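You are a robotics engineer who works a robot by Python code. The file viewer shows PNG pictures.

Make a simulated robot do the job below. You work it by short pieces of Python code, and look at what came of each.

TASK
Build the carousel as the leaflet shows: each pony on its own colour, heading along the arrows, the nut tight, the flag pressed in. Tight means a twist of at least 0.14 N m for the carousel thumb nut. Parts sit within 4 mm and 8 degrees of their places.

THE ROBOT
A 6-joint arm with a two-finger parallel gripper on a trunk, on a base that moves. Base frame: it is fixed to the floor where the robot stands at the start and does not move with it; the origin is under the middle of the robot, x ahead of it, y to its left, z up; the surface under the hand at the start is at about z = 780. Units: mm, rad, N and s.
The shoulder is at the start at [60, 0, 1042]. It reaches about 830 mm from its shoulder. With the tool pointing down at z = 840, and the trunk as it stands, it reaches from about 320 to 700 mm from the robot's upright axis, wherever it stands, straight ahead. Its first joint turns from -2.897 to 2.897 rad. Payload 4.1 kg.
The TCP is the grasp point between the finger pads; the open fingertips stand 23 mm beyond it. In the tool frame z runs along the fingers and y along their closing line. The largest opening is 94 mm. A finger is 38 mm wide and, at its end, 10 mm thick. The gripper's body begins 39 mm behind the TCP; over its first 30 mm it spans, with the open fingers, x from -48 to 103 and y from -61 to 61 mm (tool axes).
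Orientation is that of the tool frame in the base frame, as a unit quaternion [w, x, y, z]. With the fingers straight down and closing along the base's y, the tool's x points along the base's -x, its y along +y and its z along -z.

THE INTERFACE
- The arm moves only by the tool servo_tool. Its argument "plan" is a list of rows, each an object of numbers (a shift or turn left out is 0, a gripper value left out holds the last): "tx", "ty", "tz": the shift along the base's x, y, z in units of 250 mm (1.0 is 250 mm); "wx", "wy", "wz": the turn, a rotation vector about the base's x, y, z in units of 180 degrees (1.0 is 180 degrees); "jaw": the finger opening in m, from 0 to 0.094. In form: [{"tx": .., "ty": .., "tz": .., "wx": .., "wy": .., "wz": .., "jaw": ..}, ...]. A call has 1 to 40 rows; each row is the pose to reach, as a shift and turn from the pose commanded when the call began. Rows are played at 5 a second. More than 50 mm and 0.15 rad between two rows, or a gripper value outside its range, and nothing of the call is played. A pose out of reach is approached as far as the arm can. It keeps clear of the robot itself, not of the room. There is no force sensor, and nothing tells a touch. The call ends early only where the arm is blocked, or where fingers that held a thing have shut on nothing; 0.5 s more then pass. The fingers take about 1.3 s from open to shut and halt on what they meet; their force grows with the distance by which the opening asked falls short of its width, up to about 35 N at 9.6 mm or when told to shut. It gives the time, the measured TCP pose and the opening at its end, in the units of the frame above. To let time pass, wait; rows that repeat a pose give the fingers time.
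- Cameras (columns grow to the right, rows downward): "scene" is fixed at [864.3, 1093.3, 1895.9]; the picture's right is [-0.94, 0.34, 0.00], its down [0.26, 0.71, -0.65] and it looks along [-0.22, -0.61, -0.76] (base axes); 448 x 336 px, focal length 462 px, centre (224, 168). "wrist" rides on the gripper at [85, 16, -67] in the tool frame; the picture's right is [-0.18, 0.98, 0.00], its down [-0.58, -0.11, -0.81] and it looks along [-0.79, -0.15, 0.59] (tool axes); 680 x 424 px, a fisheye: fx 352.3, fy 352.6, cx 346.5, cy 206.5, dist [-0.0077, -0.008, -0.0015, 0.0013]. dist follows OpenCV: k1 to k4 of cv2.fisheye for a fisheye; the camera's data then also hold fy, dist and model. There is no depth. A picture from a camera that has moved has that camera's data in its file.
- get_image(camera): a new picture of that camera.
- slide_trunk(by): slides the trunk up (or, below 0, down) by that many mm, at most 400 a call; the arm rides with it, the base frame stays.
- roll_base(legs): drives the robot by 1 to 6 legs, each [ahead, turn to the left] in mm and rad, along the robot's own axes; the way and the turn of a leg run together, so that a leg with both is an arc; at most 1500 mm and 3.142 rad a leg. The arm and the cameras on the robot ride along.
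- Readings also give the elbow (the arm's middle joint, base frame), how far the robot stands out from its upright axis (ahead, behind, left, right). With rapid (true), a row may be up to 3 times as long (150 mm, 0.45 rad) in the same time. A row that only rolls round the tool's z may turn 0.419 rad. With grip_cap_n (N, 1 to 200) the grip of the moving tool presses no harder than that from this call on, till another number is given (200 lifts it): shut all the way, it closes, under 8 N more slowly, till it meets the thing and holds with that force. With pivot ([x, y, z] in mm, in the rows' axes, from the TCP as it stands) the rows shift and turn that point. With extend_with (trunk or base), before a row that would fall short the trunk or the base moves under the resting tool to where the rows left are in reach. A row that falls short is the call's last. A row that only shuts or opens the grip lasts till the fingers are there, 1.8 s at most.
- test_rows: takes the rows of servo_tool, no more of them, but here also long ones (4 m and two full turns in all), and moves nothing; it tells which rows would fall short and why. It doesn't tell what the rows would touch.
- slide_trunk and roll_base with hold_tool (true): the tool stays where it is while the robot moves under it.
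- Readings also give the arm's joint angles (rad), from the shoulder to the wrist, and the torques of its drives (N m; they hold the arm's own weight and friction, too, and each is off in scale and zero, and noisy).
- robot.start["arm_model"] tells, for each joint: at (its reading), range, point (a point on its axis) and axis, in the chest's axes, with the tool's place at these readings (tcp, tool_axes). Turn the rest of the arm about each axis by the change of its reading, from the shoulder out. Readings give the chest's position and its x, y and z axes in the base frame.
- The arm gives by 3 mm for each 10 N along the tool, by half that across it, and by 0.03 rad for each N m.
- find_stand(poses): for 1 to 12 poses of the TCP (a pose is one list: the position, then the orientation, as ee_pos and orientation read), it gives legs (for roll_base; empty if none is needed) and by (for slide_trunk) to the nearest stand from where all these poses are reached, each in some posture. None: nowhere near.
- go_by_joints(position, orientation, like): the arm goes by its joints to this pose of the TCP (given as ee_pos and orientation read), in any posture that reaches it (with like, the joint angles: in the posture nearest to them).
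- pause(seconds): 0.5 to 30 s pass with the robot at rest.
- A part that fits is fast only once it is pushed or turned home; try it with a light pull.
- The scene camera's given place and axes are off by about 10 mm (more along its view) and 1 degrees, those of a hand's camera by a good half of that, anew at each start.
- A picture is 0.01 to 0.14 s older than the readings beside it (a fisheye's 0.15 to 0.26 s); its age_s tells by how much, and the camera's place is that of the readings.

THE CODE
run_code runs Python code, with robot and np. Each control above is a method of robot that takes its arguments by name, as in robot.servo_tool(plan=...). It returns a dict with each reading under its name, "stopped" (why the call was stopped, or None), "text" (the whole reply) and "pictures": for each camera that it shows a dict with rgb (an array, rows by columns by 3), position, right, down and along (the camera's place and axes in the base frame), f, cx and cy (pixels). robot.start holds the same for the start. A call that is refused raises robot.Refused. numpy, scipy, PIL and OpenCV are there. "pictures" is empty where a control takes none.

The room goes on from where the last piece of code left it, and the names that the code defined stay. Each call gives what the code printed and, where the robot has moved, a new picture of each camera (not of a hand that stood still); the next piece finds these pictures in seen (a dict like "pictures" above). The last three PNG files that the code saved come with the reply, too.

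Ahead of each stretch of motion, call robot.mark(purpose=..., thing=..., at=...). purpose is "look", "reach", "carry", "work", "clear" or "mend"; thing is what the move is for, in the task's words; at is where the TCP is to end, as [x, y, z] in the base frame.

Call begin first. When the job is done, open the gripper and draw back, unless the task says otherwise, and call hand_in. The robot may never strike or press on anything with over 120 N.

Request:
begin()

```text
The code runs in /workdir/runs/start0.
clock: 0.0
ee_pos: [354.5, -48.4, 1035.3]
orientation: [0.0, -0.001, 1.0, 0.0]
width: 94.0
joint angles: [0.164, -0.141, 0.0, 2.258, 0.0, 1.026, -0.164]
joint torques: [-0.07, -5.4, 0.41, -6.33, -0.08, 0.05, 0.03]
elbow: [52.1, -0.0, 1356.0]
trunk travel left (down, up): [-472.0, 118.0]
robot x, y, heading: [1.8, -1.6, 0.0]
stands out: [402.0, 255.0, 296.0, 268.0]
chest position: [-0.5, 0.3, 1041.4]
chest axes: [[1.0, 0.0, 0.0], [0.0, 1.0, -0.0001], [0.0, 0.0001, 1.0]]
at 0 s; pictures: scene, wrist
```

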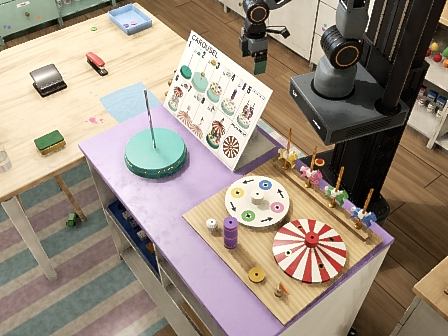

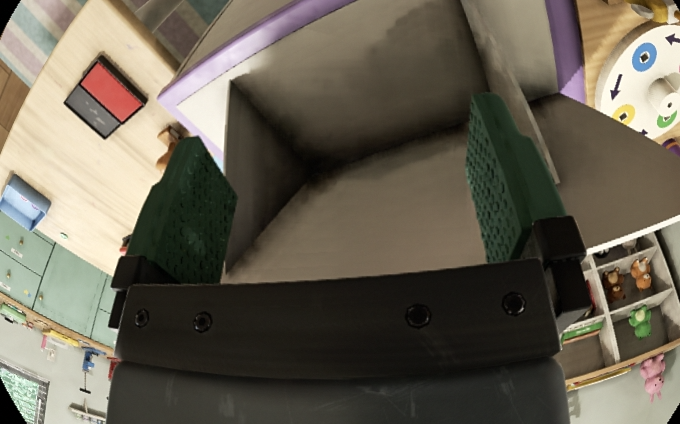

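```python
from PIL import Image
import cv2
print(robot.start.keys())
print(robot.start['text'])
print(robot.start['arm_model'])
p=robot.start['pictures']
for k in p: print(k,{a:b for a,b in p[k].items() if a!='rgb'})
ims=[]
for i in range(12):
    r=robot.get_image(camera='scene')
    ims.append(r['pictures']['scene']['rgb'].astype(float))
print(r['text'])
sc=np.mean(ims,0)
def crop(img,x0,y0,x1,y1,s,name):
    c=np.clip(img[y0:y1,x0:x1],0,255).astype(np.uint8)
    c=cv2.resize(c,None,fx=s,fy=s,interpolation=cv2.INTER_CUBIC)
    Image.fromarray(c).save(name)
crop(sc,0,0,448,336,3,'a.png')
crop(sc,155,25,285,175,8,'b.png')
crop(sc,180,115,400,330,6,'c.png')
```

```text
dict_keys(['stopped', 'text', 'clock', 'ee_pos', 'orientation', 'width', 'joint angles', 'joint torques', 'elbow', 'trunk travel left (down, up)', 'robot x, y, heading', 'stands out', 'chest position', 'chest axes', 'pictures', 'arm_model'])
clock: 0.0
ee_pos: [354.5, -48.4, 1035.3]
orientation: [0.0, -0.001, 1.0, 0.0]
width: 94.0
joint angles: [0.164, -0.141, 0.0, 2.258, 0.0, 1.026, -0.164]
joint torques: [-0.07, -5.4, 0.41, -6.33, -0.08, 0.05, 0.03]
elbow: [52.1, -0.0, 1356.0]
trunk travel left (down, up): [-472.0, 118.0]
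robot x, y, heading: [1.8, -1.6, 0.0]
stands out: [402.0, 255.0, 296.0, 268.0]
chest position: [-0.5, 0.3, 1041.4]
chest axes: [[1.0, 0.0, 0.0], [0.0, 1.0, -0.0001], [0.0, 0.0001, 1.0]]
{'at': [0.16458, -0.14207, 0.0, 2.25758, 0.0, 1.0259, -0.16458], 'range': [[-2.86234, 2.86234], [-1.46608, 2.05949], [0.0, 0.0], [0.03491, 2.56563], [-2.86234, 2.86234], [-2.00713, 2.00713], [-3.00197, 3.00197]], 'point': [[60.0, 0.0, -160.8], [60.0, -0.1, 0.1], [46.9, 2.1, 92.8], [51.8, 1.3, 314.2], [161.3, -16.9, 289.3], [354.5, -49.0, 170.6], [354.5, -49.0, 100.6]], 'axis': [[0.0, 0.0001, -1.0], [0.1639, 0.9865, 0.0], [0.0, 0.0, 0.0], [0.1639, 0.9865, 0.0], [0.8437, -0.1401, -0.5183], [0.1638, 0.9865, 0.0], [0.0, 0.0, -1.0]], 'slides': [False, False, False, False, False, False, False], 'tcp': [354.5, -49.0, -6.4], 'tool_axes': [[-1.0, -0.0001, 0.0], [-0.0001, 1.0, 0.0], [0.0, 0.0, -1.0]]}
scene {'position': array([ 864.3, 1093.3, 1895.9]), 'right': array([-0.9406,  0.3396,  0.    ]), 'down': array([ 0.2574,  0.7128, -0.6524]), 'along': array([-0.2216, -0.6137, -0.7578]), 'f': 461.6, 'cx': 224.0, 'cy': 168.0, 'age_s': 0.063}
wrist {'position': array([ 270.2,  -34.6, 1101.9]), 'right': array([1.849e-01, 9.827e-01, 4.000e-04]), 'down': array([ 0.5812, -0.1097,  0.8064]), 'along': array([ 0.7926, -0.1489, -0.5913]), 'f': 352.3, 'cx': 346.5, 'cy': 206.5, 'fy': 352.6, 'dist': array([-0.0077, -0.008 , -0.0015,  0.0013]), 'model': 'fisheye', 'age_s': 0.198}
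taken
at 0 s; pictures: a.png, b.png, c.png
```

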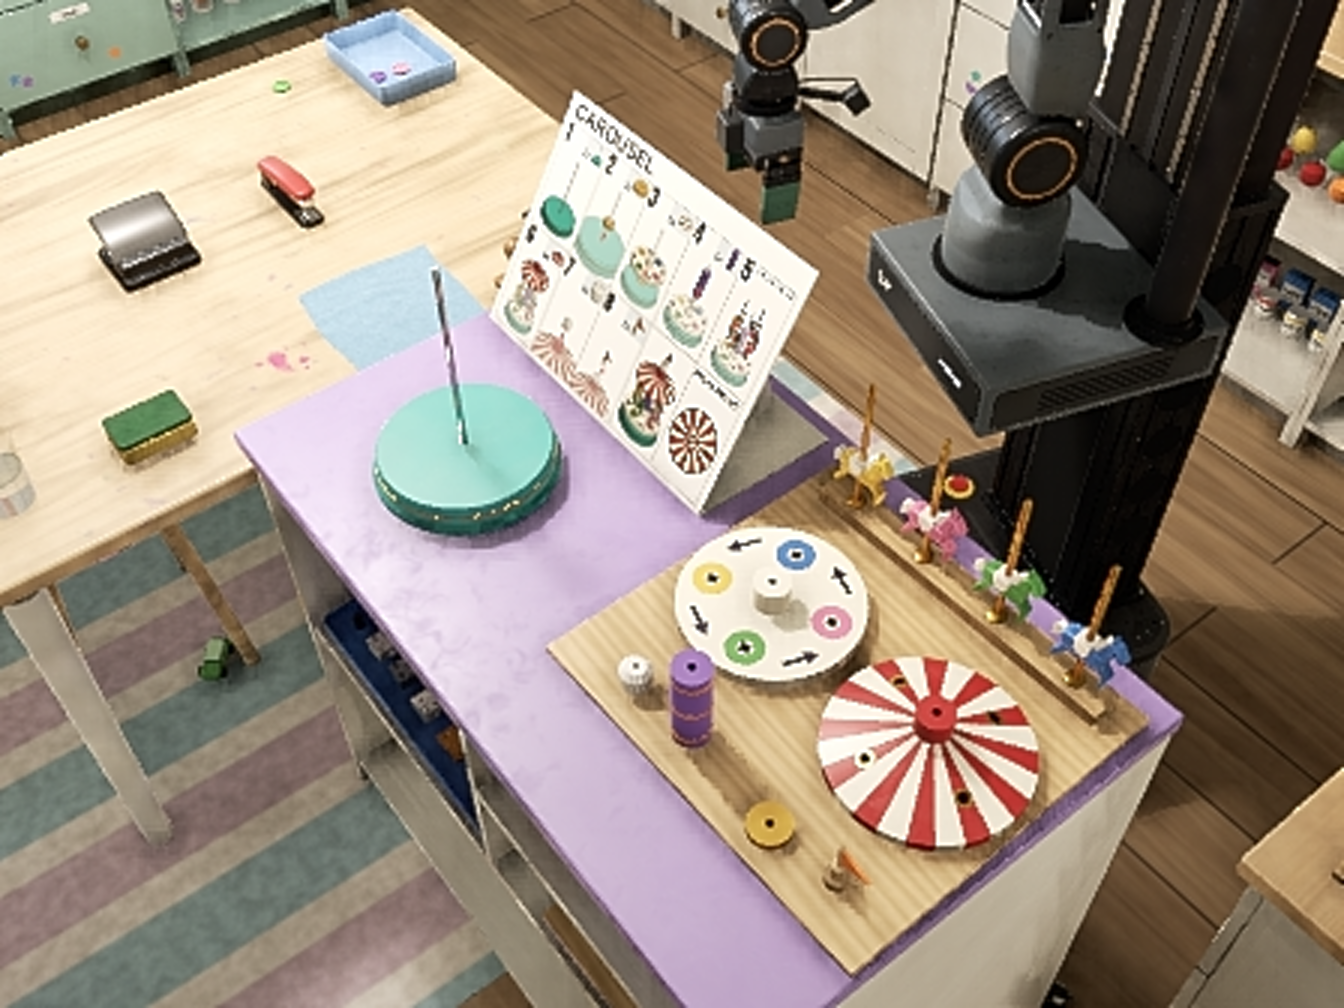

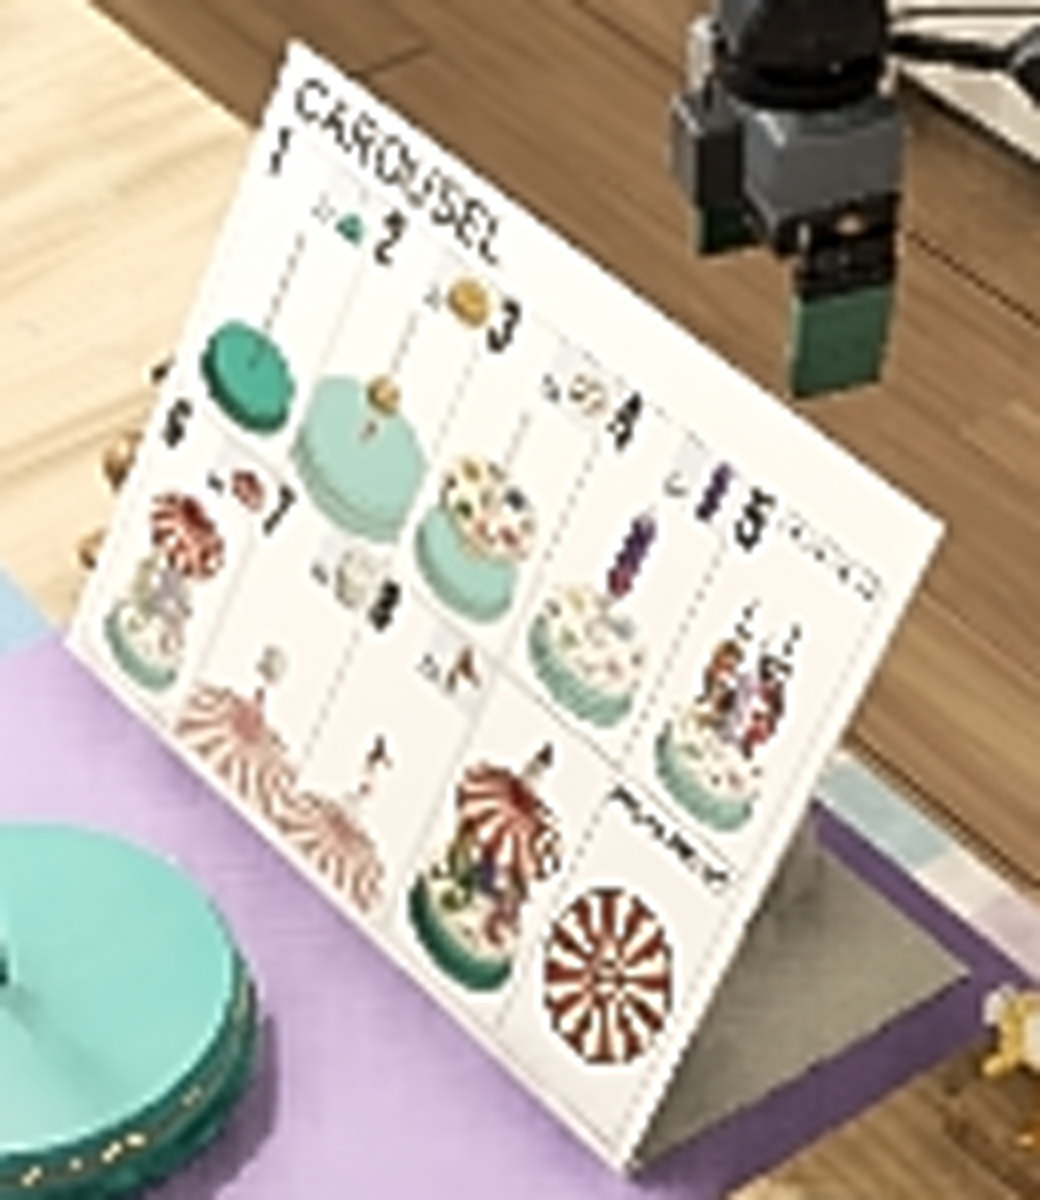

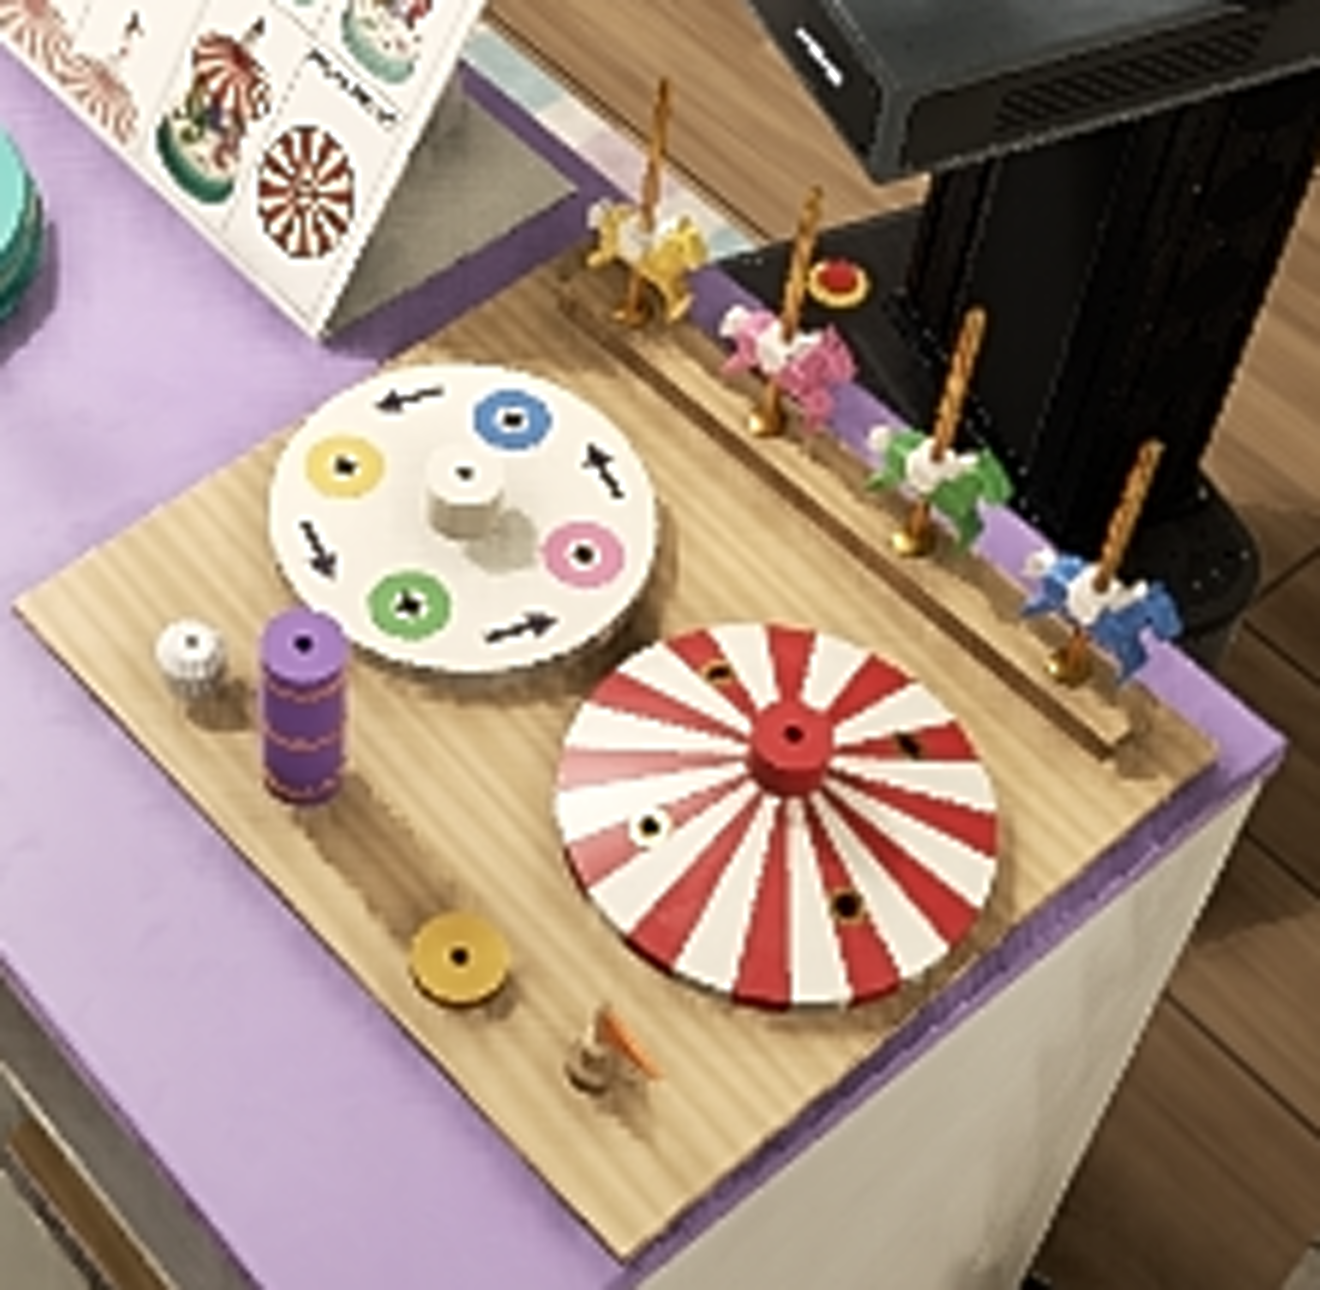

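```python
import time
from scipy.spatial.transform import Rotation as Rot
from scipy.optimize import least_squares
np.set_printoptions(precision=2,suppress=True,linewidth=150)
SC={a:b for a,b in p['scene'].items() if a!='rgb'}
def camR(c):
    M=np.array([c['right'],c['down'],c['along']]).T
    u,s,vt=np.linalg.svd(M); return u@vt
def ray_c(c,uv):
    uv=np.atleast_2d(np.array(uv,float))
    x=(uv[:,0]-c['cx'])/c['f']; y=(uv[:,1]-c['cy'])/c.get('fy',c['f'])
    if c.get('model')=='fisheye':
        td=np.hypot(x,y); k=c['dist']; t=td.copy()
        for _ in range(15):
            t=td/(1+k[0]*t**2+k[1]*t**4+k[2]*t**6+k[3]*t**8)
        s=np.sin(t)/np.maximum(td,1e-9)
        return np.c_[x*s,y*s,np.cos(t)]
    d=np.c_[x,y,np.ones(len(x))]; return d/np.linalg.norm(d,axis=1)[:,None]
def ray(c,uv): return ray_c(c,uv)@camR(c).T
def proj(c,P):
    P=np.atleast_2d(np.array(P,float)); q=(P-c['position'])@camR(c)
    if c.get('model')=='fisheye':
        r=np.hypot(q[:,0],q[:,1]); t=np.arctan2(r,q[:,2]); k=c['dist']
        td=t*(1+k[0]*t**2+k[1]*t**4+k[2]*t**6+k[3]*t**8); s=td/np.maximum(r,1e-9)
        return np.c_[c['cx']+c['f']*q[:,0]*s,c['cy']+c['fy']*q[:,1]*s]
    return np.c_[c['cx']+c['f']*q[:,0]/q[:,2],c['cy']+c['f']*q[:,1]/q[:,2]]
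def onz(c,uv,z):
    d=ray(c,uv); t=(z-c['position'][2])/d[:,2]; return np.squeeze(c['position']+d*t[:,None])
def unc(pt,x0,y0,s): return [(pt[0]+.5)/s-.5+x0,(pt[1]+.5)/s-.5+y0]
def height(c,uv,xy):
    d=ray(c,uv)[0]; o=c['position']; t=np.dot(np.array(xy[:2])-o[:2],d[:2])/np.dot(d[:2],d[:2]); return o+t*d
A=lambda x,y:unc((x,y),0,0,3)
C=lambda x,y:unc((x,y),180,115,6)
for n,uv,z in [('tab c1',A(235,435),780),('tab c2',A(1183,716),780),('base ctr',A(463,443),805),('baseL',A(373,470),795),('baseR',A(566,460),795),('leaf bl',A(490,315),780),('leaf br',A(700,513),780),('leaf back r',A(828,440),780),
 ('board1',C(15,605),786),('board2',C(622,1255),786),('board3',C(1218,755),786),
 ('washer',C(460,957),795),('washerL',C(411,957),795),('washerR',C(509,957),795),('nut',C(192,680),786),('sleeve',C(305,770),786),('flag',C(590,1075),786),
 ('plat',C(463,517),797),('platL',C(268,517),797),('platR',C(658,517),797),('blue',C(512,419),797),('yellow',C(345,466),797),('green',C(409,605),797),('pink',C(583,554),797),
 ('roof',C(777,812),795),('roofL',C(556,812),795),('roofR',C(998,812),795),('py',C(632,315),800),('pp',C(766,422),800),('pg',C(912,541),800),('pb',C(1067,667),800)]:
    print(n,onz(SC,uv,z))
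print('rod top',height(SC,A(436,270),onz(SC,A(463,443),805)))
print('sleeve top',height(SC,C(303,643),onz(SC,C(305,770),786)))
print('pb top',height(SC,C(1152,443),onz(SC,C(1067,667),800)))
print('py top',height(SC,C(664,80),onz(SC,C(632,315),800)))
print('hub top',height(SC,C(464,472),onz(SC,C(463,517),797)))
print('roof top',height(SC,C(793,733),onz(SC,C(777,812),795)))
for z in (950,980,1010,1040): print(z,onz(SC,A(576,91),z),onz(SC,A(819,272),z))
```

```text
tab c1 [961.14 -72.28 780.  ]
tab c2 [176.01 598.66 780.  ]
base ctr [728.85  49.62 805.  ]
baseL [828.19  45.98 795.  ]
baseR [629.27 102.33 795.  ]
leaf bl [ 642.9  -169.59  780.  ]
leaf br [514.95 209.88 780.  ]
leaf back r [344.21 158.61 780.  ]
board1 [716.65 324.59 786.  ]
board2 [574.38 719.27 786.  ]
board3 [213.56 596.31 786.  ]
washer [587.62 576.51 795.  ]
washerL [607.8  569.22 795.  ]
washerR [567.44 583.8  795.  ]
nut [649.74 394.73 786.  ]
sleeve [616.45 459.45 786.  ]
flag [554.28 642.7  786.  ]
plat [495.26 356.71 797.  ]
platL [585.76 324.03 797.  ]
platR [404.76 389.38 797.  ]
blue [448.12 307.9  797.  ]
yellow [538.68 307.25 797.  ]
green [539.86 396.57 797.  ]
pink [448.77 397.37 797.  ]
roof [424.16 558.26 795.  ]
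roofL [518.74 524.11 795.  ]
roofR [329.59 592.41 795.  ]
py [362.79 267.23 800.  ]
pp [329.1 355.5 800. ]
pg [295.49 446.72 800.  ]
pb [262.17 536.73 800.  ]
rod top [ 727.04   49.85 1044.15]
sleeve top [618.28 458.73 890.37]
pb top [262.94 535.9  969.94]
py top [364.36 266.27 970.77]
hub top [496.56 356.06 833.12]
roof top [425.86 556.88 860.47]
950 [ 473.29 -336.29  950.  ] [332.94  74.8  950.  ]
980 [ 485.69 -290.95  980.  ] [349.79 107.1  980.  ]
1010 [ 498.09 -245.61 1010.  ] [ 366.65  139.4  1010.  ]
1040 [ 510.49 -200.27 1040.  ] [ 383.5   171.71 1040.  ]
at 0 s; pictures: none, as the robot has not moved
```

```python
def grab(cam,n=6):
    L=[robot.get_image(camera=cam)['pictures'][cam] for i in range(n)]
    c={a:b for a,b in L[-1].items() if a!='rgb'}
    c['img']=np.mean([l['rgb'].astype(np.float32) for l in L],0)
    c['sd']=float(np.std([l['rgb'].astype(np.float32) for l in L],0).mean())
    return c
W0=grab('wrist'); print(W0['sd'])
S0=grab('scene'); print(S0['sd'])
def gam(im,g=0.6): return 255*(np.clip(im,0,255)/255)**g
crop(gam(W0['img'],.8),0,0,680,424,2,'a.png')
crop(gam(sc,.5),225,0,448,260,5,'b.png')
crop(gam(sc,.6),230,0,300,80,14,'c.png')
qd=[0,0,1,0]
for ps in ([[729,50,1060]+qd,[650,395,800]+qd],[[775,50,1000]+qd,[650,395,800]+qd,[424,558,850]+qd],[[729,50,1060]+qd,[588,577,800]+qd],[[729,50,1060]+qd,[554,643,800]+qd]):
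    try: print(robot.find_stand(poses=ps)['text'])
    except Exception as e: print(e)
```

```text
2.6118040084838867
0.6798300743103027
legs: [[0.0, 0.321], [1185.9, 0.0], [0.0, -1.368]]
by: 0.0
legs: None
by: None
legs: [[0.0, 0.38], [1211.7, 0.0], [0.0, -1.951]]
by: 0.0
legs: [[0.0, 0.518], [1209.3, 0.0], [0.0, -1.566]]
by: 100.0
at 0 s; pictures: scene, wrist, a.png, b.png, c.png
```

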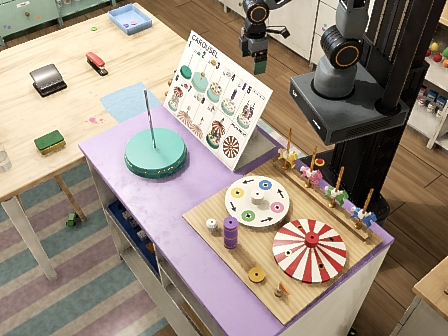

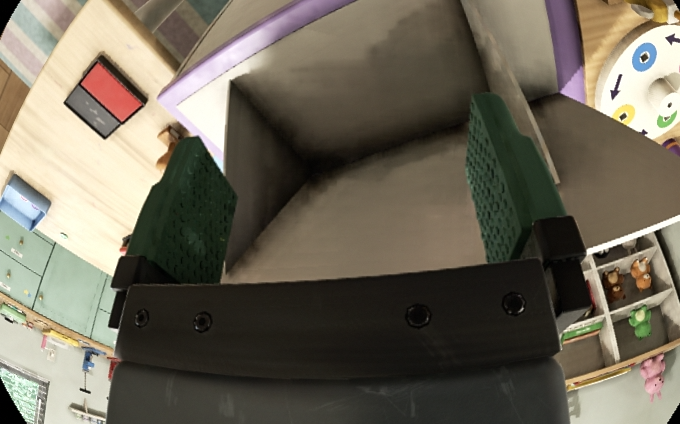

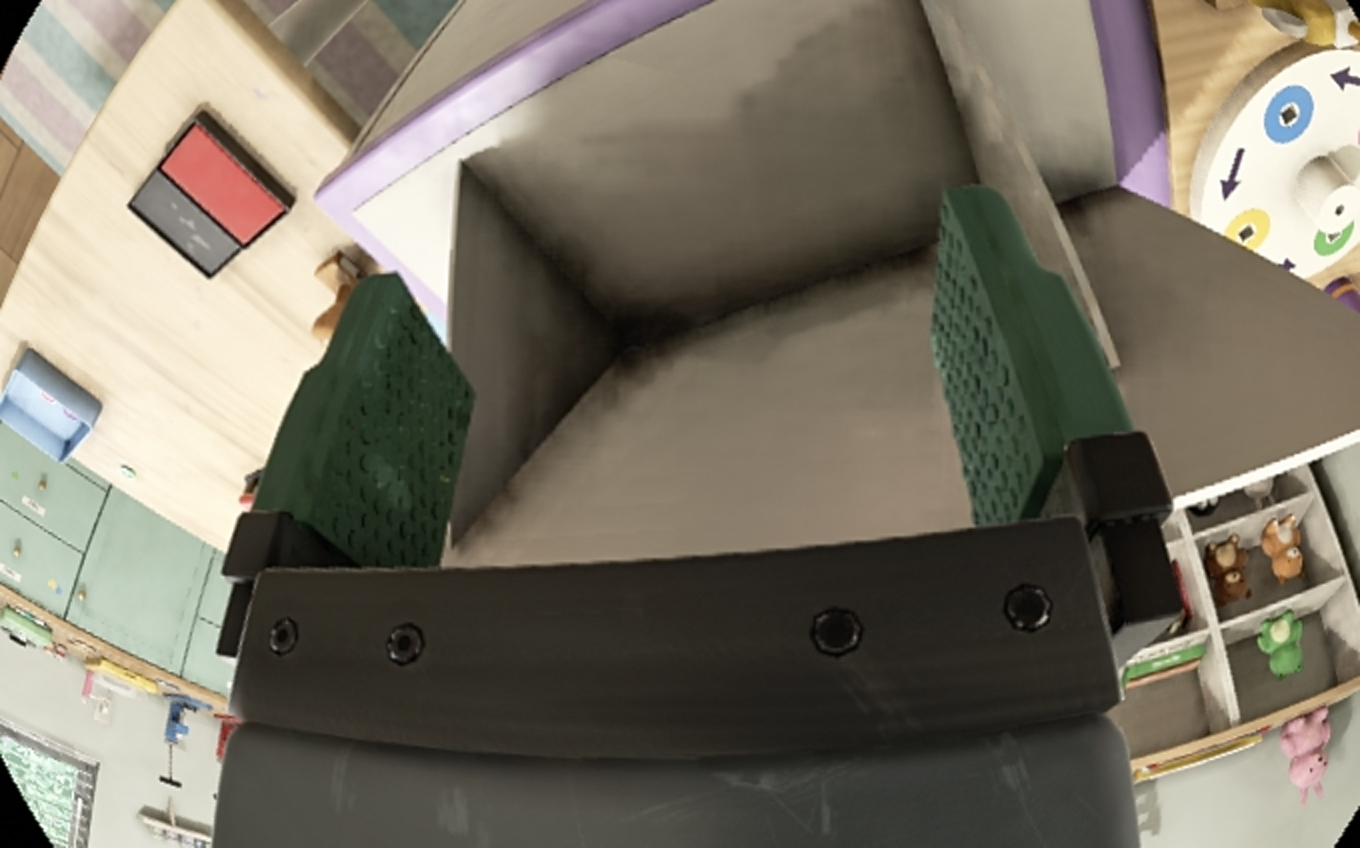

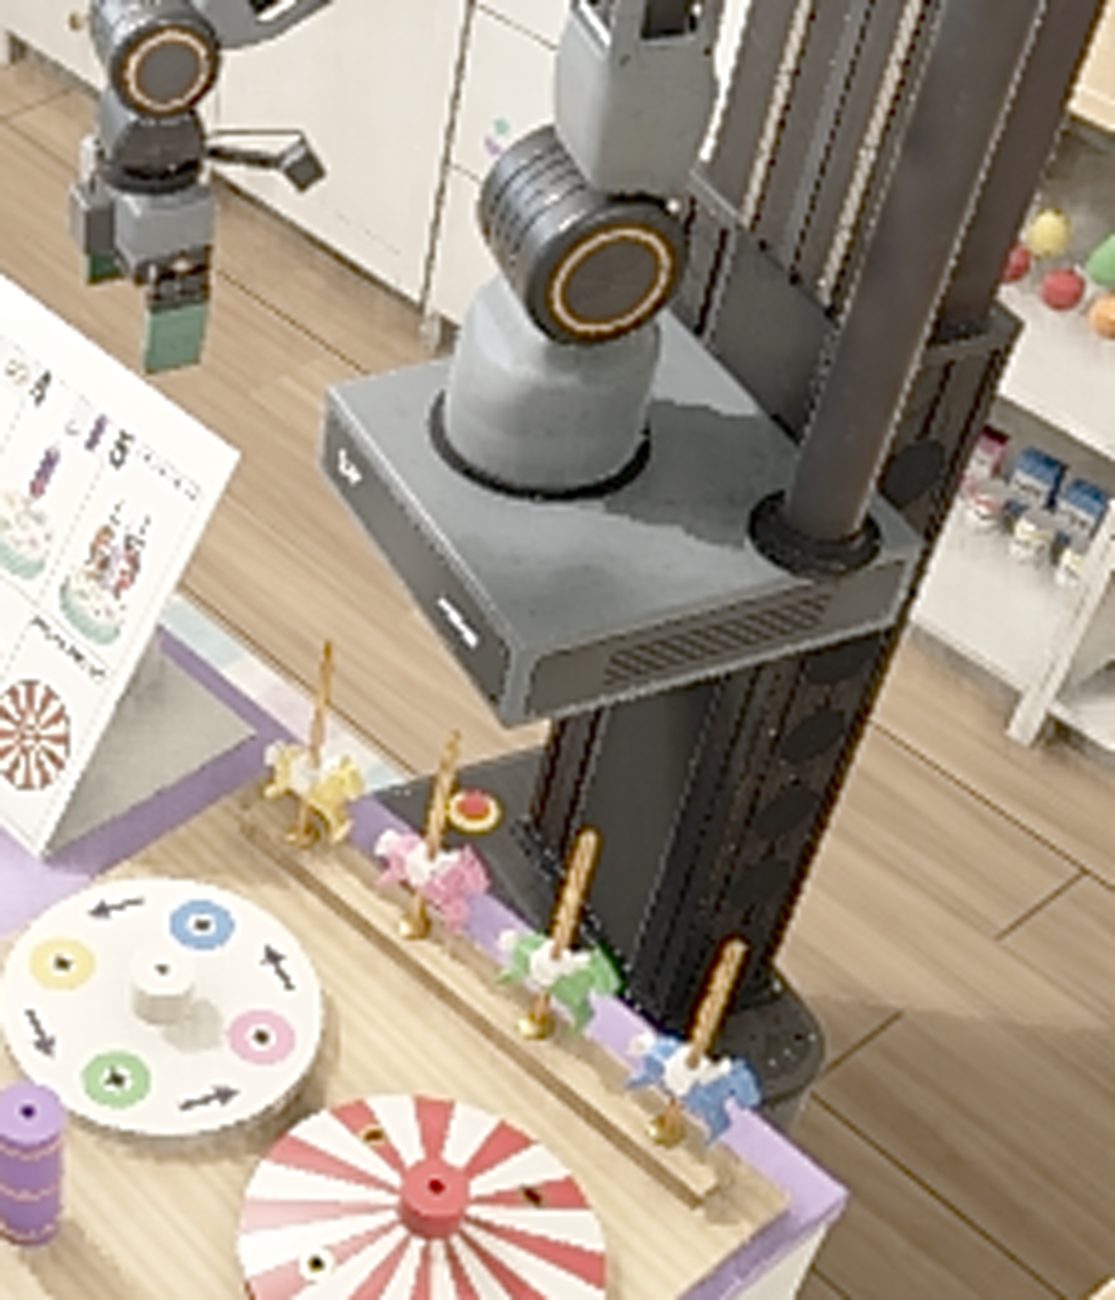

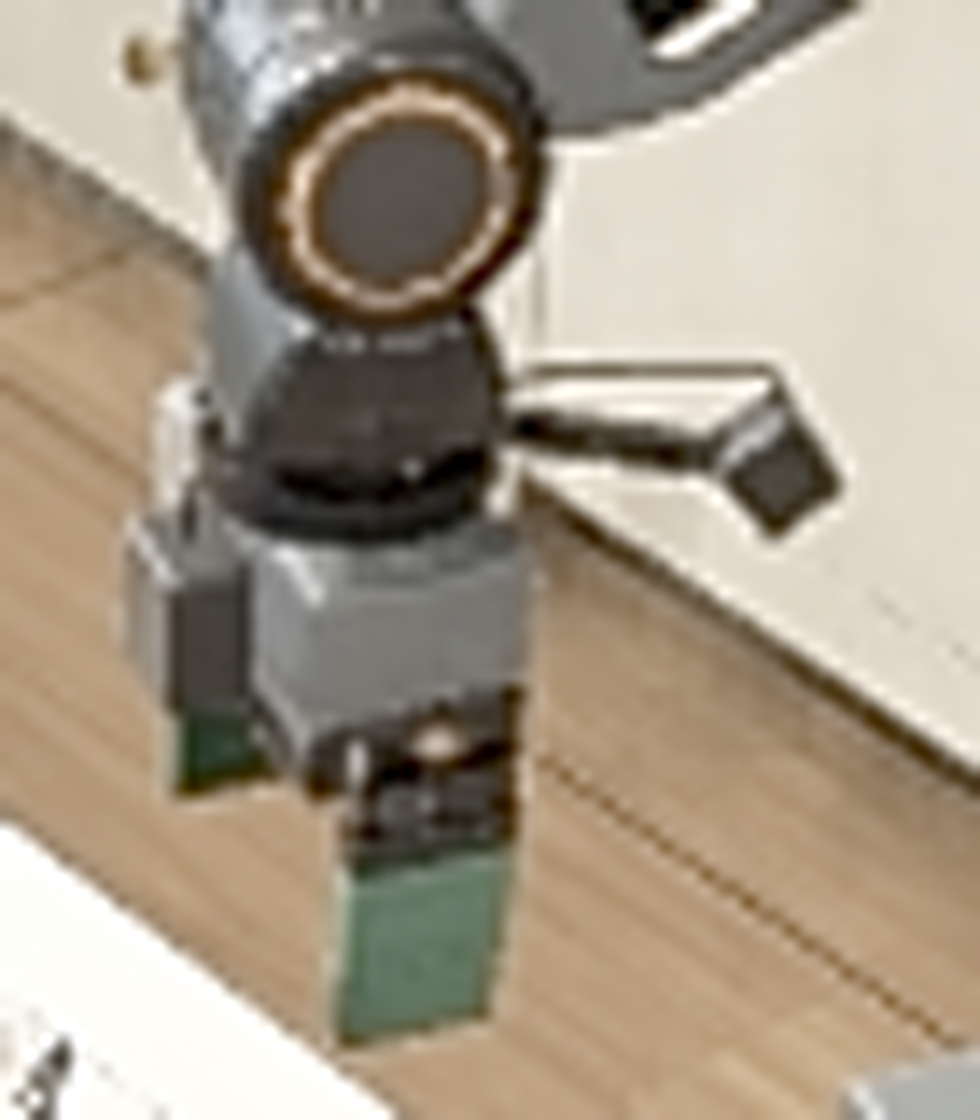

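```python
def tri(obs):
    Am=np.zeros((3,3)); b=np.zeros(3)
    for c,uv in obs:
        d=ray(c,uv)[0]; M=np.eye(3)-np.outer(d,d); Am+=M; b+=M@c['position']
    P=np.linalg.solve(Am,b)
    return P,[np.round(proj(c,P)[0]-uv,1) for c,uv in obs]
Wa=lambda x,y:unc((x,y),0,0,2)
B=lambda x,y:unc((x,y),225,0,5)
ang=np.radians(19.5); U=np.array([np.cos(ang),np.sin(ang),0]); V=np.array([-np.sin(ang),np.cos(ang),0]); Z=np.array([0,0,1.])
def uv_(P): P=np.array(P); return np.array([P@U,P@V,P[2]])
def xy_(u,v,z): return u*U+v*V+z*Z
for n,a,b in [('blue',C(512,419),Wa(1289,114)),('yellow',C(345,466),Wa(1246,232)),('hub',C(464,472),Wa(1339,210)),('leafbr',A(703,510),Wa(1117,185))]:
    print(n,tri([(SC,a),(W0,b)]),onz(W0,b,797))
for n,b in [('corner',Wa(316,200)),('edge',Wa(450,100)),('edge',Wa(610,0)),('leaf plate corner',Wa(354,212)),('leafbr',Wa(1117,185))]:
    P=onz(W0,b,780); print(n,P,uv_(P))
# finger tip corners, shoulder
tc=np.array(robot.start['ee_pos'])
for n,P,px in [('tipL1',tc+[19,57,-23],unc((336,1046),230,0,14)),('tipL2',tc+[-19,57,-23],unc((490,1015),230,0,14)),('tipR1',tc+[19,-47,-23],unc((178,797),230,0,14)),('shbase',[60,0,881],B(540,432))]:
    print(n,proj(SC,P),px)
for z in (150,200,250,300,350):
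    print(z,[onz(SC,B(*q),z)[:2] for q in [(372,793),(545,748),(780,968),(815,1010),(822,1050),(800,1095),(474,808)]])
print('chest',[onz(SC,B(*q),881)[:2] for q in [(328,390),(520,650),(925,540),(815,530)]])
```

```text
blue (array([450.27, 299.55, 789.28]), [array([-1.9, -0.2]), array([ 2.5, -3.2])]) [450.83 288.65 797.  ]
yellow (array([543.65, 297.12, 790.98]), [array([-2.8, -0.8]), array([ 3.6, -4.6])]) [546.57 287.34 797.  ]
hub (array([498.45, 345.51, 822.86]), [array([-2.2, -0.4]), array([ 2.7, -3.3])]) [525.93 377.68 797.  ]
leafbr (array([515.65, 191.08, 770.7 ]), [array([-3.3, -1.3]), array([ 4.9, -6.9])]) [506.09 168.55 797.  ]
corner [ 445.18 -299.43  780.  ] [ 319.7  -430.85  780.  ]
edge [ 409.24 -188.69  780.  ] [ 322.78 -314.47  780.  ]
edge [377.42 -93.88 780.  ] [ 324.44 -214.48  780.  ]
leaf plate corner [ 461.58 -279.06  780.  ] [ 341.95 -417.13  780.  ]
leafbr [519.24 179.88 780.  ] [549.5   -3.76 780.  ]
tipL1 [[253.81  64.76]] [253.53571428571428, 74.25]
tipL2 [[265.    62.25]] [264.5357142857143, 72.03571428571429]
tipR1 [[241.74  46.43]] [242.25, 56.464285714285715]
shbase [[333.88  75.54]] [332.6, 86.0]
150 [array([ -27.12, -252.82]), array([-222.93, -248.64]), array([-294.46,   82.13]), array([-298.14,  136.33]), array([-278.61,  178.19]), array([-231.64,  214.67]), array([-115.16, -199.36])]
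200 [array([  -1.59, -214.27]), array([-191.8 , -210.21]), array([-261.27,  111.09]), array([-264.85,  163.73]), array([-245.88,  204.4 ]), array([-200.25,  239.83]), array([ -87.11, -162.34])]
250 [array([  23.94, -175.72]), array([-160.66, -171.78]), array([-228.09,  140.05]), array([-231.56,  191.14]), array([-213.15,  230.6 ]), array([-168.87,  264.99]), array([ -59.06, -125.32])]
300 [array([  49.47, -137.17]), array([-129.52, -133.35]), array([-194.9 ,  169.01]), array([-198.27,  218.54]), array([-180.42,  256.81]), array([-137.48,  290.15]), array([-31.01, -88.3 ])]
350 [array([ 74.99, -98.62]), array([-98.39, -94.92]), array([-161.72,  197.97]), array([-164.98,  245.95]), array([-147.68,  283.02]), array([-106.1 ,  315.32]), array([ -2.96, -51.28])]
chest [array([208.91, -41.61]), array([206.33, 233.54]), array([-91.7 , 232.45]), array([-29.48, 199.61])]
at 0 s; pictures: none, as the robot has not moved
```

```python
def adj(c,d):
    c2=dict(c); R=camR(c)@Rot.from_rotvec(d[3:6]).as_matrix()
    c2['position']=c['position']+camR(c)@np.array(d[:3]); c2['right'],c2['down'],c2['along']=R.T
    return c2
known=[(tc+[19,57,-23],unc((336,1046),230,0,14)),(tc+[-19,57,-23],unc((490,1015),230,0,14)),(tc+[19,-47,-23],unc((178,797),230,0,14)),([60,0,881],B(540,432))]
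pairs=[(C(512,419),Wa(1289,114)),(C(345,466),Wa(1246,232)),(C(464,472),Wa(1339,210)),(A(703,510),Wa(1117,185))]
def res(x):
    s=adj(SC,x[:6]); w=adj(W0,x[6:12]); P=x[12:].reshape(-1,3); r=[]
    for Q,px in known: r+=list((proj(s,Q)[0]-px)/.7)
    for Q,(a,b) in zip(P,pairs): r+=list((proj(s,Q)[0]-a)/.4)+list((proj(w,Q)[0]-b)/.6)
    r+=list(x[:3]/[8,8,15])+list(x[3:6]/.015)+list(x[6:9]/4)+list(x[9:12]/.007)+[(P[3,2]-783)/5]
    return np.array(r)
x0=np.r_[np.zeros(12),np.array([tri([(SC,a),(W0,b)])[0] for a,b in pairs]).ravel()]
o=least_squares(res,x0,x_scale='jac'); print(o.cost,o.x[:3],np.degrees(o.x[3:6]),o.x[6:9],np.degrees(o.x[9:12]),o.x[12:].reshape(-1,3))
SC1=adj(SC,o.x[:6])
for n,uv,z in [('tab c1',A(235,435),780),('tab c2',A(1183,716),780),('edge',B(165,625),780),('base ctr',A(463,443),810),('leaf bl',A(490,315),780),('leaf br',A(700,513),780),('leaf back r',A(828,440),780),
 ('board1',C(15,605),786),('board2',C(622,1255),786),('board3',C(1218,755),786),
 ('washer',C(460,957),795),('nut',C(192,680),786),('sleeve',C(305,770),786),('flag',C(590,1075),786),
 ('plat',C(463,517),797),('roof',C(777,812),795),('py',C(632,315),800),('pp',C(766,422),800),('pg',C(912,541),800),('pb',C(1067,667),800)]:
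    P=onz(SC1,uv,z); print(n,P,uv_(P))
print('rod top',height(SC1,A(436,270),onz(SC1,A(463,443),810)))
for z in (980,1010,1040): print(z,uv_(onz(SC1,A(576,91),z)),uv_(onz(SC1,A(819,272),z)))
for z in (150,200,250,300):
    print(z,[onz(SC1,B(*q),z)[:2].round() for q in [(372,793),(545,748),(780,968),(815,1010),(822,1050),(800,1095),(474,808)]])
print('chest',[onz(SC1,B(*q),881)[:2] for q in [(328,390),(520,650),(925,540),(815,530)]])
w1=adj(W0,o.x[6:12])
for n,b in [('corner',Wa(316,200)),('edge',Wa(450,100)),('edge',Wa(610,0))]:
    P=onz(w1,b,780); print(n,P,uv_(P))
for b in [Wa(365,135),Wa(465,0)]: print('floor',uv_(onz(w1,b,0)))
# fingers in the wrist picture
for s in (1,-1):
  for x in (19,-19): print(s,x,proj(W0,tc+[-x,s*47,-23])*2)
```

```text
6.175618715697229 [ -0.05  -0.44 -12.52] [ 1.05 -0.01 -0.17] [ 2.54 -6.67 -2.2 ] [ 0.5   0.14 -0.12] [[435.74 281.32 802.96]
 [528.11 280.61 801.98]
 [483.14 326.75 832.53]
 [500.84 176.78 786.3 ]]
tab c1 [ 960.13 -113.69  780.  ] [ 867.1  -427.67  780.  ]
tab c2 [156.12 575.02 780.  ] [339.11 489.92 780.  ]
edge [342.6   -0.45 780.  ] [ 322.8  -114.79  780.  ]
base ctr [722.32  15.7  810.  ] [ 686.13 -226.32  810.  ]
leaf bl [ 633.   -219.26  780.  ] [ 523.5  -417.98  780.  ]
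leaf br [502.05 175.63 780.  ] [531.88  -2.03 780.  ]
leaf back r [326.1  120.72 780.  ] [347.69   4.94 780.  ]
board1 [709.02 296.22 786.  ] [767.23  42.55 786.  ]
board2 [564.17 701.07 786.  ] [765.83 472.53 786.  ]
board3 [194.62 572.88 786.  ] [374.69 475.05 786.  ]
washer [577.43 554.92 795.  ] [729.54 330.34 795.  ]
nut [640.61 368.14 786.  ] [726.76 133.18 786.  ]
sleeve [606.64 434.63 786.  ] [716.93 207.2  786.  ]
flag [543.51 622.56 786.  ] [720.15 405.43 786.  ]
plat [482.3  327.66 797.  ] [564.01 147.87 797.  ]
roof [410.24 535.11 795.  ] [565.33 367.48 795.  ]
py [345.76 233.77 800.  ] [403.96 104.94 800.  ]
pp [311.61 325.07 800.  ] [402.25 202.41 800.  ]
pg [277.63 419.21 800.  ] [401.64 302.49 800.  ]
pb [244.02 511.9  800.  ] [400.9  401.08 800.  ]
rod top [ 721.85   15.76 1050.99]
980 [ 323.38 -491.96  980.  ] [332.54 -49.54 980.  ]
1010 [ 351.29 -451.77 1010.  ] [ 360.16  -23.69 1010.  ]
1040 [ 379.2  -411.58 1040.  ] [ 387.77    2.16 1040.  ]
150 [array([ -56., -308.]), array([-257., -305.]), array([-328.,   36.]), array([-331.,   92.]), array([-311.,  135.]), array([-262.,  173.]), array([-146., -253.])]
200 [array([ -29., -268.]), array([-225., -265.]), array([-294.,   67.]), array([-297.,  121.]), array([-277.,  163.]), array([-230.,  200.]), array([-117., -215.])]
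250 [array([  -3., -228.]), array([-193., -225.]), array([-260.,   97.]), array([-263.,  150.]), array([-243.,  190.]), array([-198.,  226.]), array([ -88., -176.])]
300 [array([  23., -187.]), array([-161., -185.]), array([-226.,  127.]), array([-229.,  178.]), array([-210.,  218.]), array([-166.,  252.]), array([ -59., -138.])]
chest [array([183.66, -91.87]), array([183.43, 196.78]), array([-125.78,  192.78]), array([-61.54, 158.99])]
corner [ 434.94 -290.04  780.  ] [ 313.18 -418.59  780.  ]
edge [ 399.51 -181.66  780.  ] [ 315.95 -304.59  780.  ]
edge [368.06 -88.62 780.  ] [ 317.37 -206.4   780.  ]
floor [ 455.88 -949.33    0.  ]
floor [ 371.48 -616.36    0.  ]
1 19 [[977.34 171.22]]
1 -19 [[958.3 331.5]]
-1 19 [[418.42 253.8 ]]
-1 -19 [[499.08 386.49]]
at 0 s; pictures: none, as the robot has not moved
```

```python
def legs_end(legs):
    x,y,h=1.8,-1.6,0
    for a,t in legs:
        if abs(t)<1e-6: x+=a*np.cos(h); y+=a*np.sin(h)
        else: x+=a/t*(np.sin(h+t)-np.sin(h)); y+=a/t*(np.cos(h)-np.cos(h+t))
        h+=t
    return uv_([x,y,0])[:2].round(),round(np.degrees(h)-19.5)
for pts in ([(683,-226,1050)],[(727,133,805)],[(683,-226,1050),(727,133,805)],[(660,-226,1050)],[(700,0,900)],[(720,0,900)],[(740,0,900)],[(565,367,850)],[(700,133,805)]):
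    r=robot.find_stand(poses=[list(xy_(*q))+qd for q in pts])
    print(pts,r['legs'],r['by'],legs_end(r['legs']) if r['legs'] is not None else None)
AM=robot.start['arm_model']
JI=[0,1,3,4,5,6]
def fk(q):
    R=np.eye(3); t=np.zeros(3); pts=[]; axs=[]
    for i in range(7):
        pt=np.array(AM['point'][i]); ax=np.array(AM['axis'][i])
        pts.append(R@pt+t); axs.append(R@ax)
        if i==2: continue
        Ri=Rot.from_rotvec(ax/np.linalg.norm(ax)*(q[i]-AM['at'][i])).as_matrix()
        t=t+R@(pt-Ri@pt); R=R@Ri
    return R@np.array(AM['tcp'])+t, R@np.array(AM['tool_axes']).T, np.array(pts), np.array(axs)
for e in (0.035,0.1,0.2,0.3,0.5,.7):
    P=fk([0,0,0,e,0,0,0])[2]; print(e,np.linalg.norm(P[5]-P[1]))
print(robot.test_rows(plan=[{'tz':0.2},{'tz':.2,'tx':1.3,'ty':.2},{'tz':.2,'tx':1.36,'ty':.2},{'tz':.2,'tx':1.4,'ty':.2},{'tz':.2,'tx':1.45,'ty':.2}])['text'])
print(robot.test_rows(plan=[{'tz':-0.6,'tx':x,'ty':.2} for x in (1.3,1.34,1.38,1.40,1.42,1.44)])['text'])
```

```text
[(683, -226, 1050)] [[0.0, -0.785], [106.1, 0.0], [0.0, 1.047]] 100.0 (array([ 47., -98.]), -4)
[(727, 133, 805)] [[0.0, -1.571], [-150.0, 0.0], [0.0, 1.833]] 0.0 (array([ 51., 139.]), -4)
[(683, -226, 1050), (727, 133, 805)] [[0.0, 0.185], [1220.9, 0.0], [0.0, -1.756]] 0.0 (array([1207., -191.]), -110)
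[(660, -226, 1050)] [[0.0, -0.785], [106.1, 0.0], [0.0, 1.047]] 100.0 (array([ 47., -98.]), -4)
[(700, 0, 900)] [[0.0, -0.785], [106.1, 0.0], [0.0, 1.047]] 0.0 (array([ 47., -98.]), -4)
[(720, 0, 900)] None None None
[(740, 0, 900)] None None None
[(565, 367, 850)] [[0.0, -1.571], [-150.0, 0.0], [0.0, 1.833]] 0.0 (array([ 51., 139.]), -4)
[(700, 133, 805)] [[0.0, -1.571], [-150.0, 0.0], [0.0, 1.833]] 0.0 (array([ 51., 139.]), -4)
0.035 650.1331193546213
0.1 651.7748754979422
0.2 652.9580218441528
0.3 652.5114275646919
0.5 646.7375894377114
0.7 634.511304115669
would fall short: row 2, 3, 4, 5 (row 2: the arm is stretched; short by 5.0 mm and 0.0 rad; no clear posture reaches the last pose from here; it does with the base 100.0 mm ahead and 0.0 to the left; it does with the tool turned by [0.0, -0.524, 0.0] rad about the base axes; with extend_with the robot looks for a place from which the rows are in reach)
every row is in reach
at 0 s; pictures: scene, wrist
```

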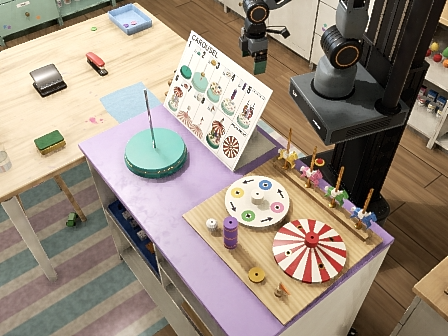

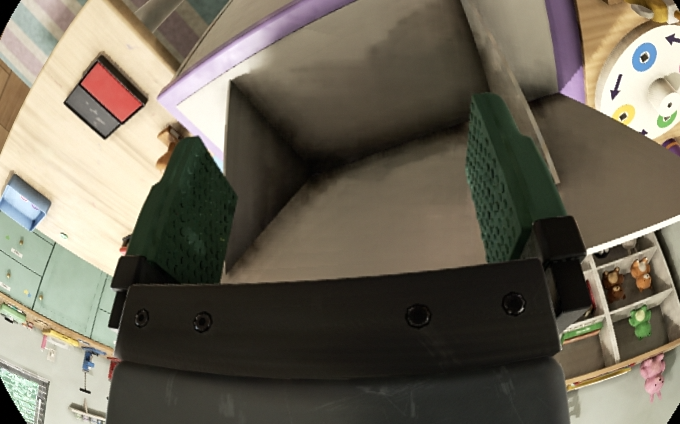

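```python
seenst=set()
t0=time.time()
for u in (680,695,705,712):
  for v in (-300,-226,-150,-80,0,70,133,200):
    r=robot.find_stand(poses=[list(xy_(u,v,900))+qd,list(xy_(420,v,1000))+qd])
    if r['legs'] is not None:
        e=legs_end(r['legs']); seenst.add((tuple(e[0]),e[1]))
    if time.time()-t0>40: break
print(sorted(seenst))
```

```text
[((np.float64(47.0), np.float64(-98.0)), -4), ((np.float64(51.0), np.float64(139.0)), -4)]
at 0 s; pictures: scene, wrist
```

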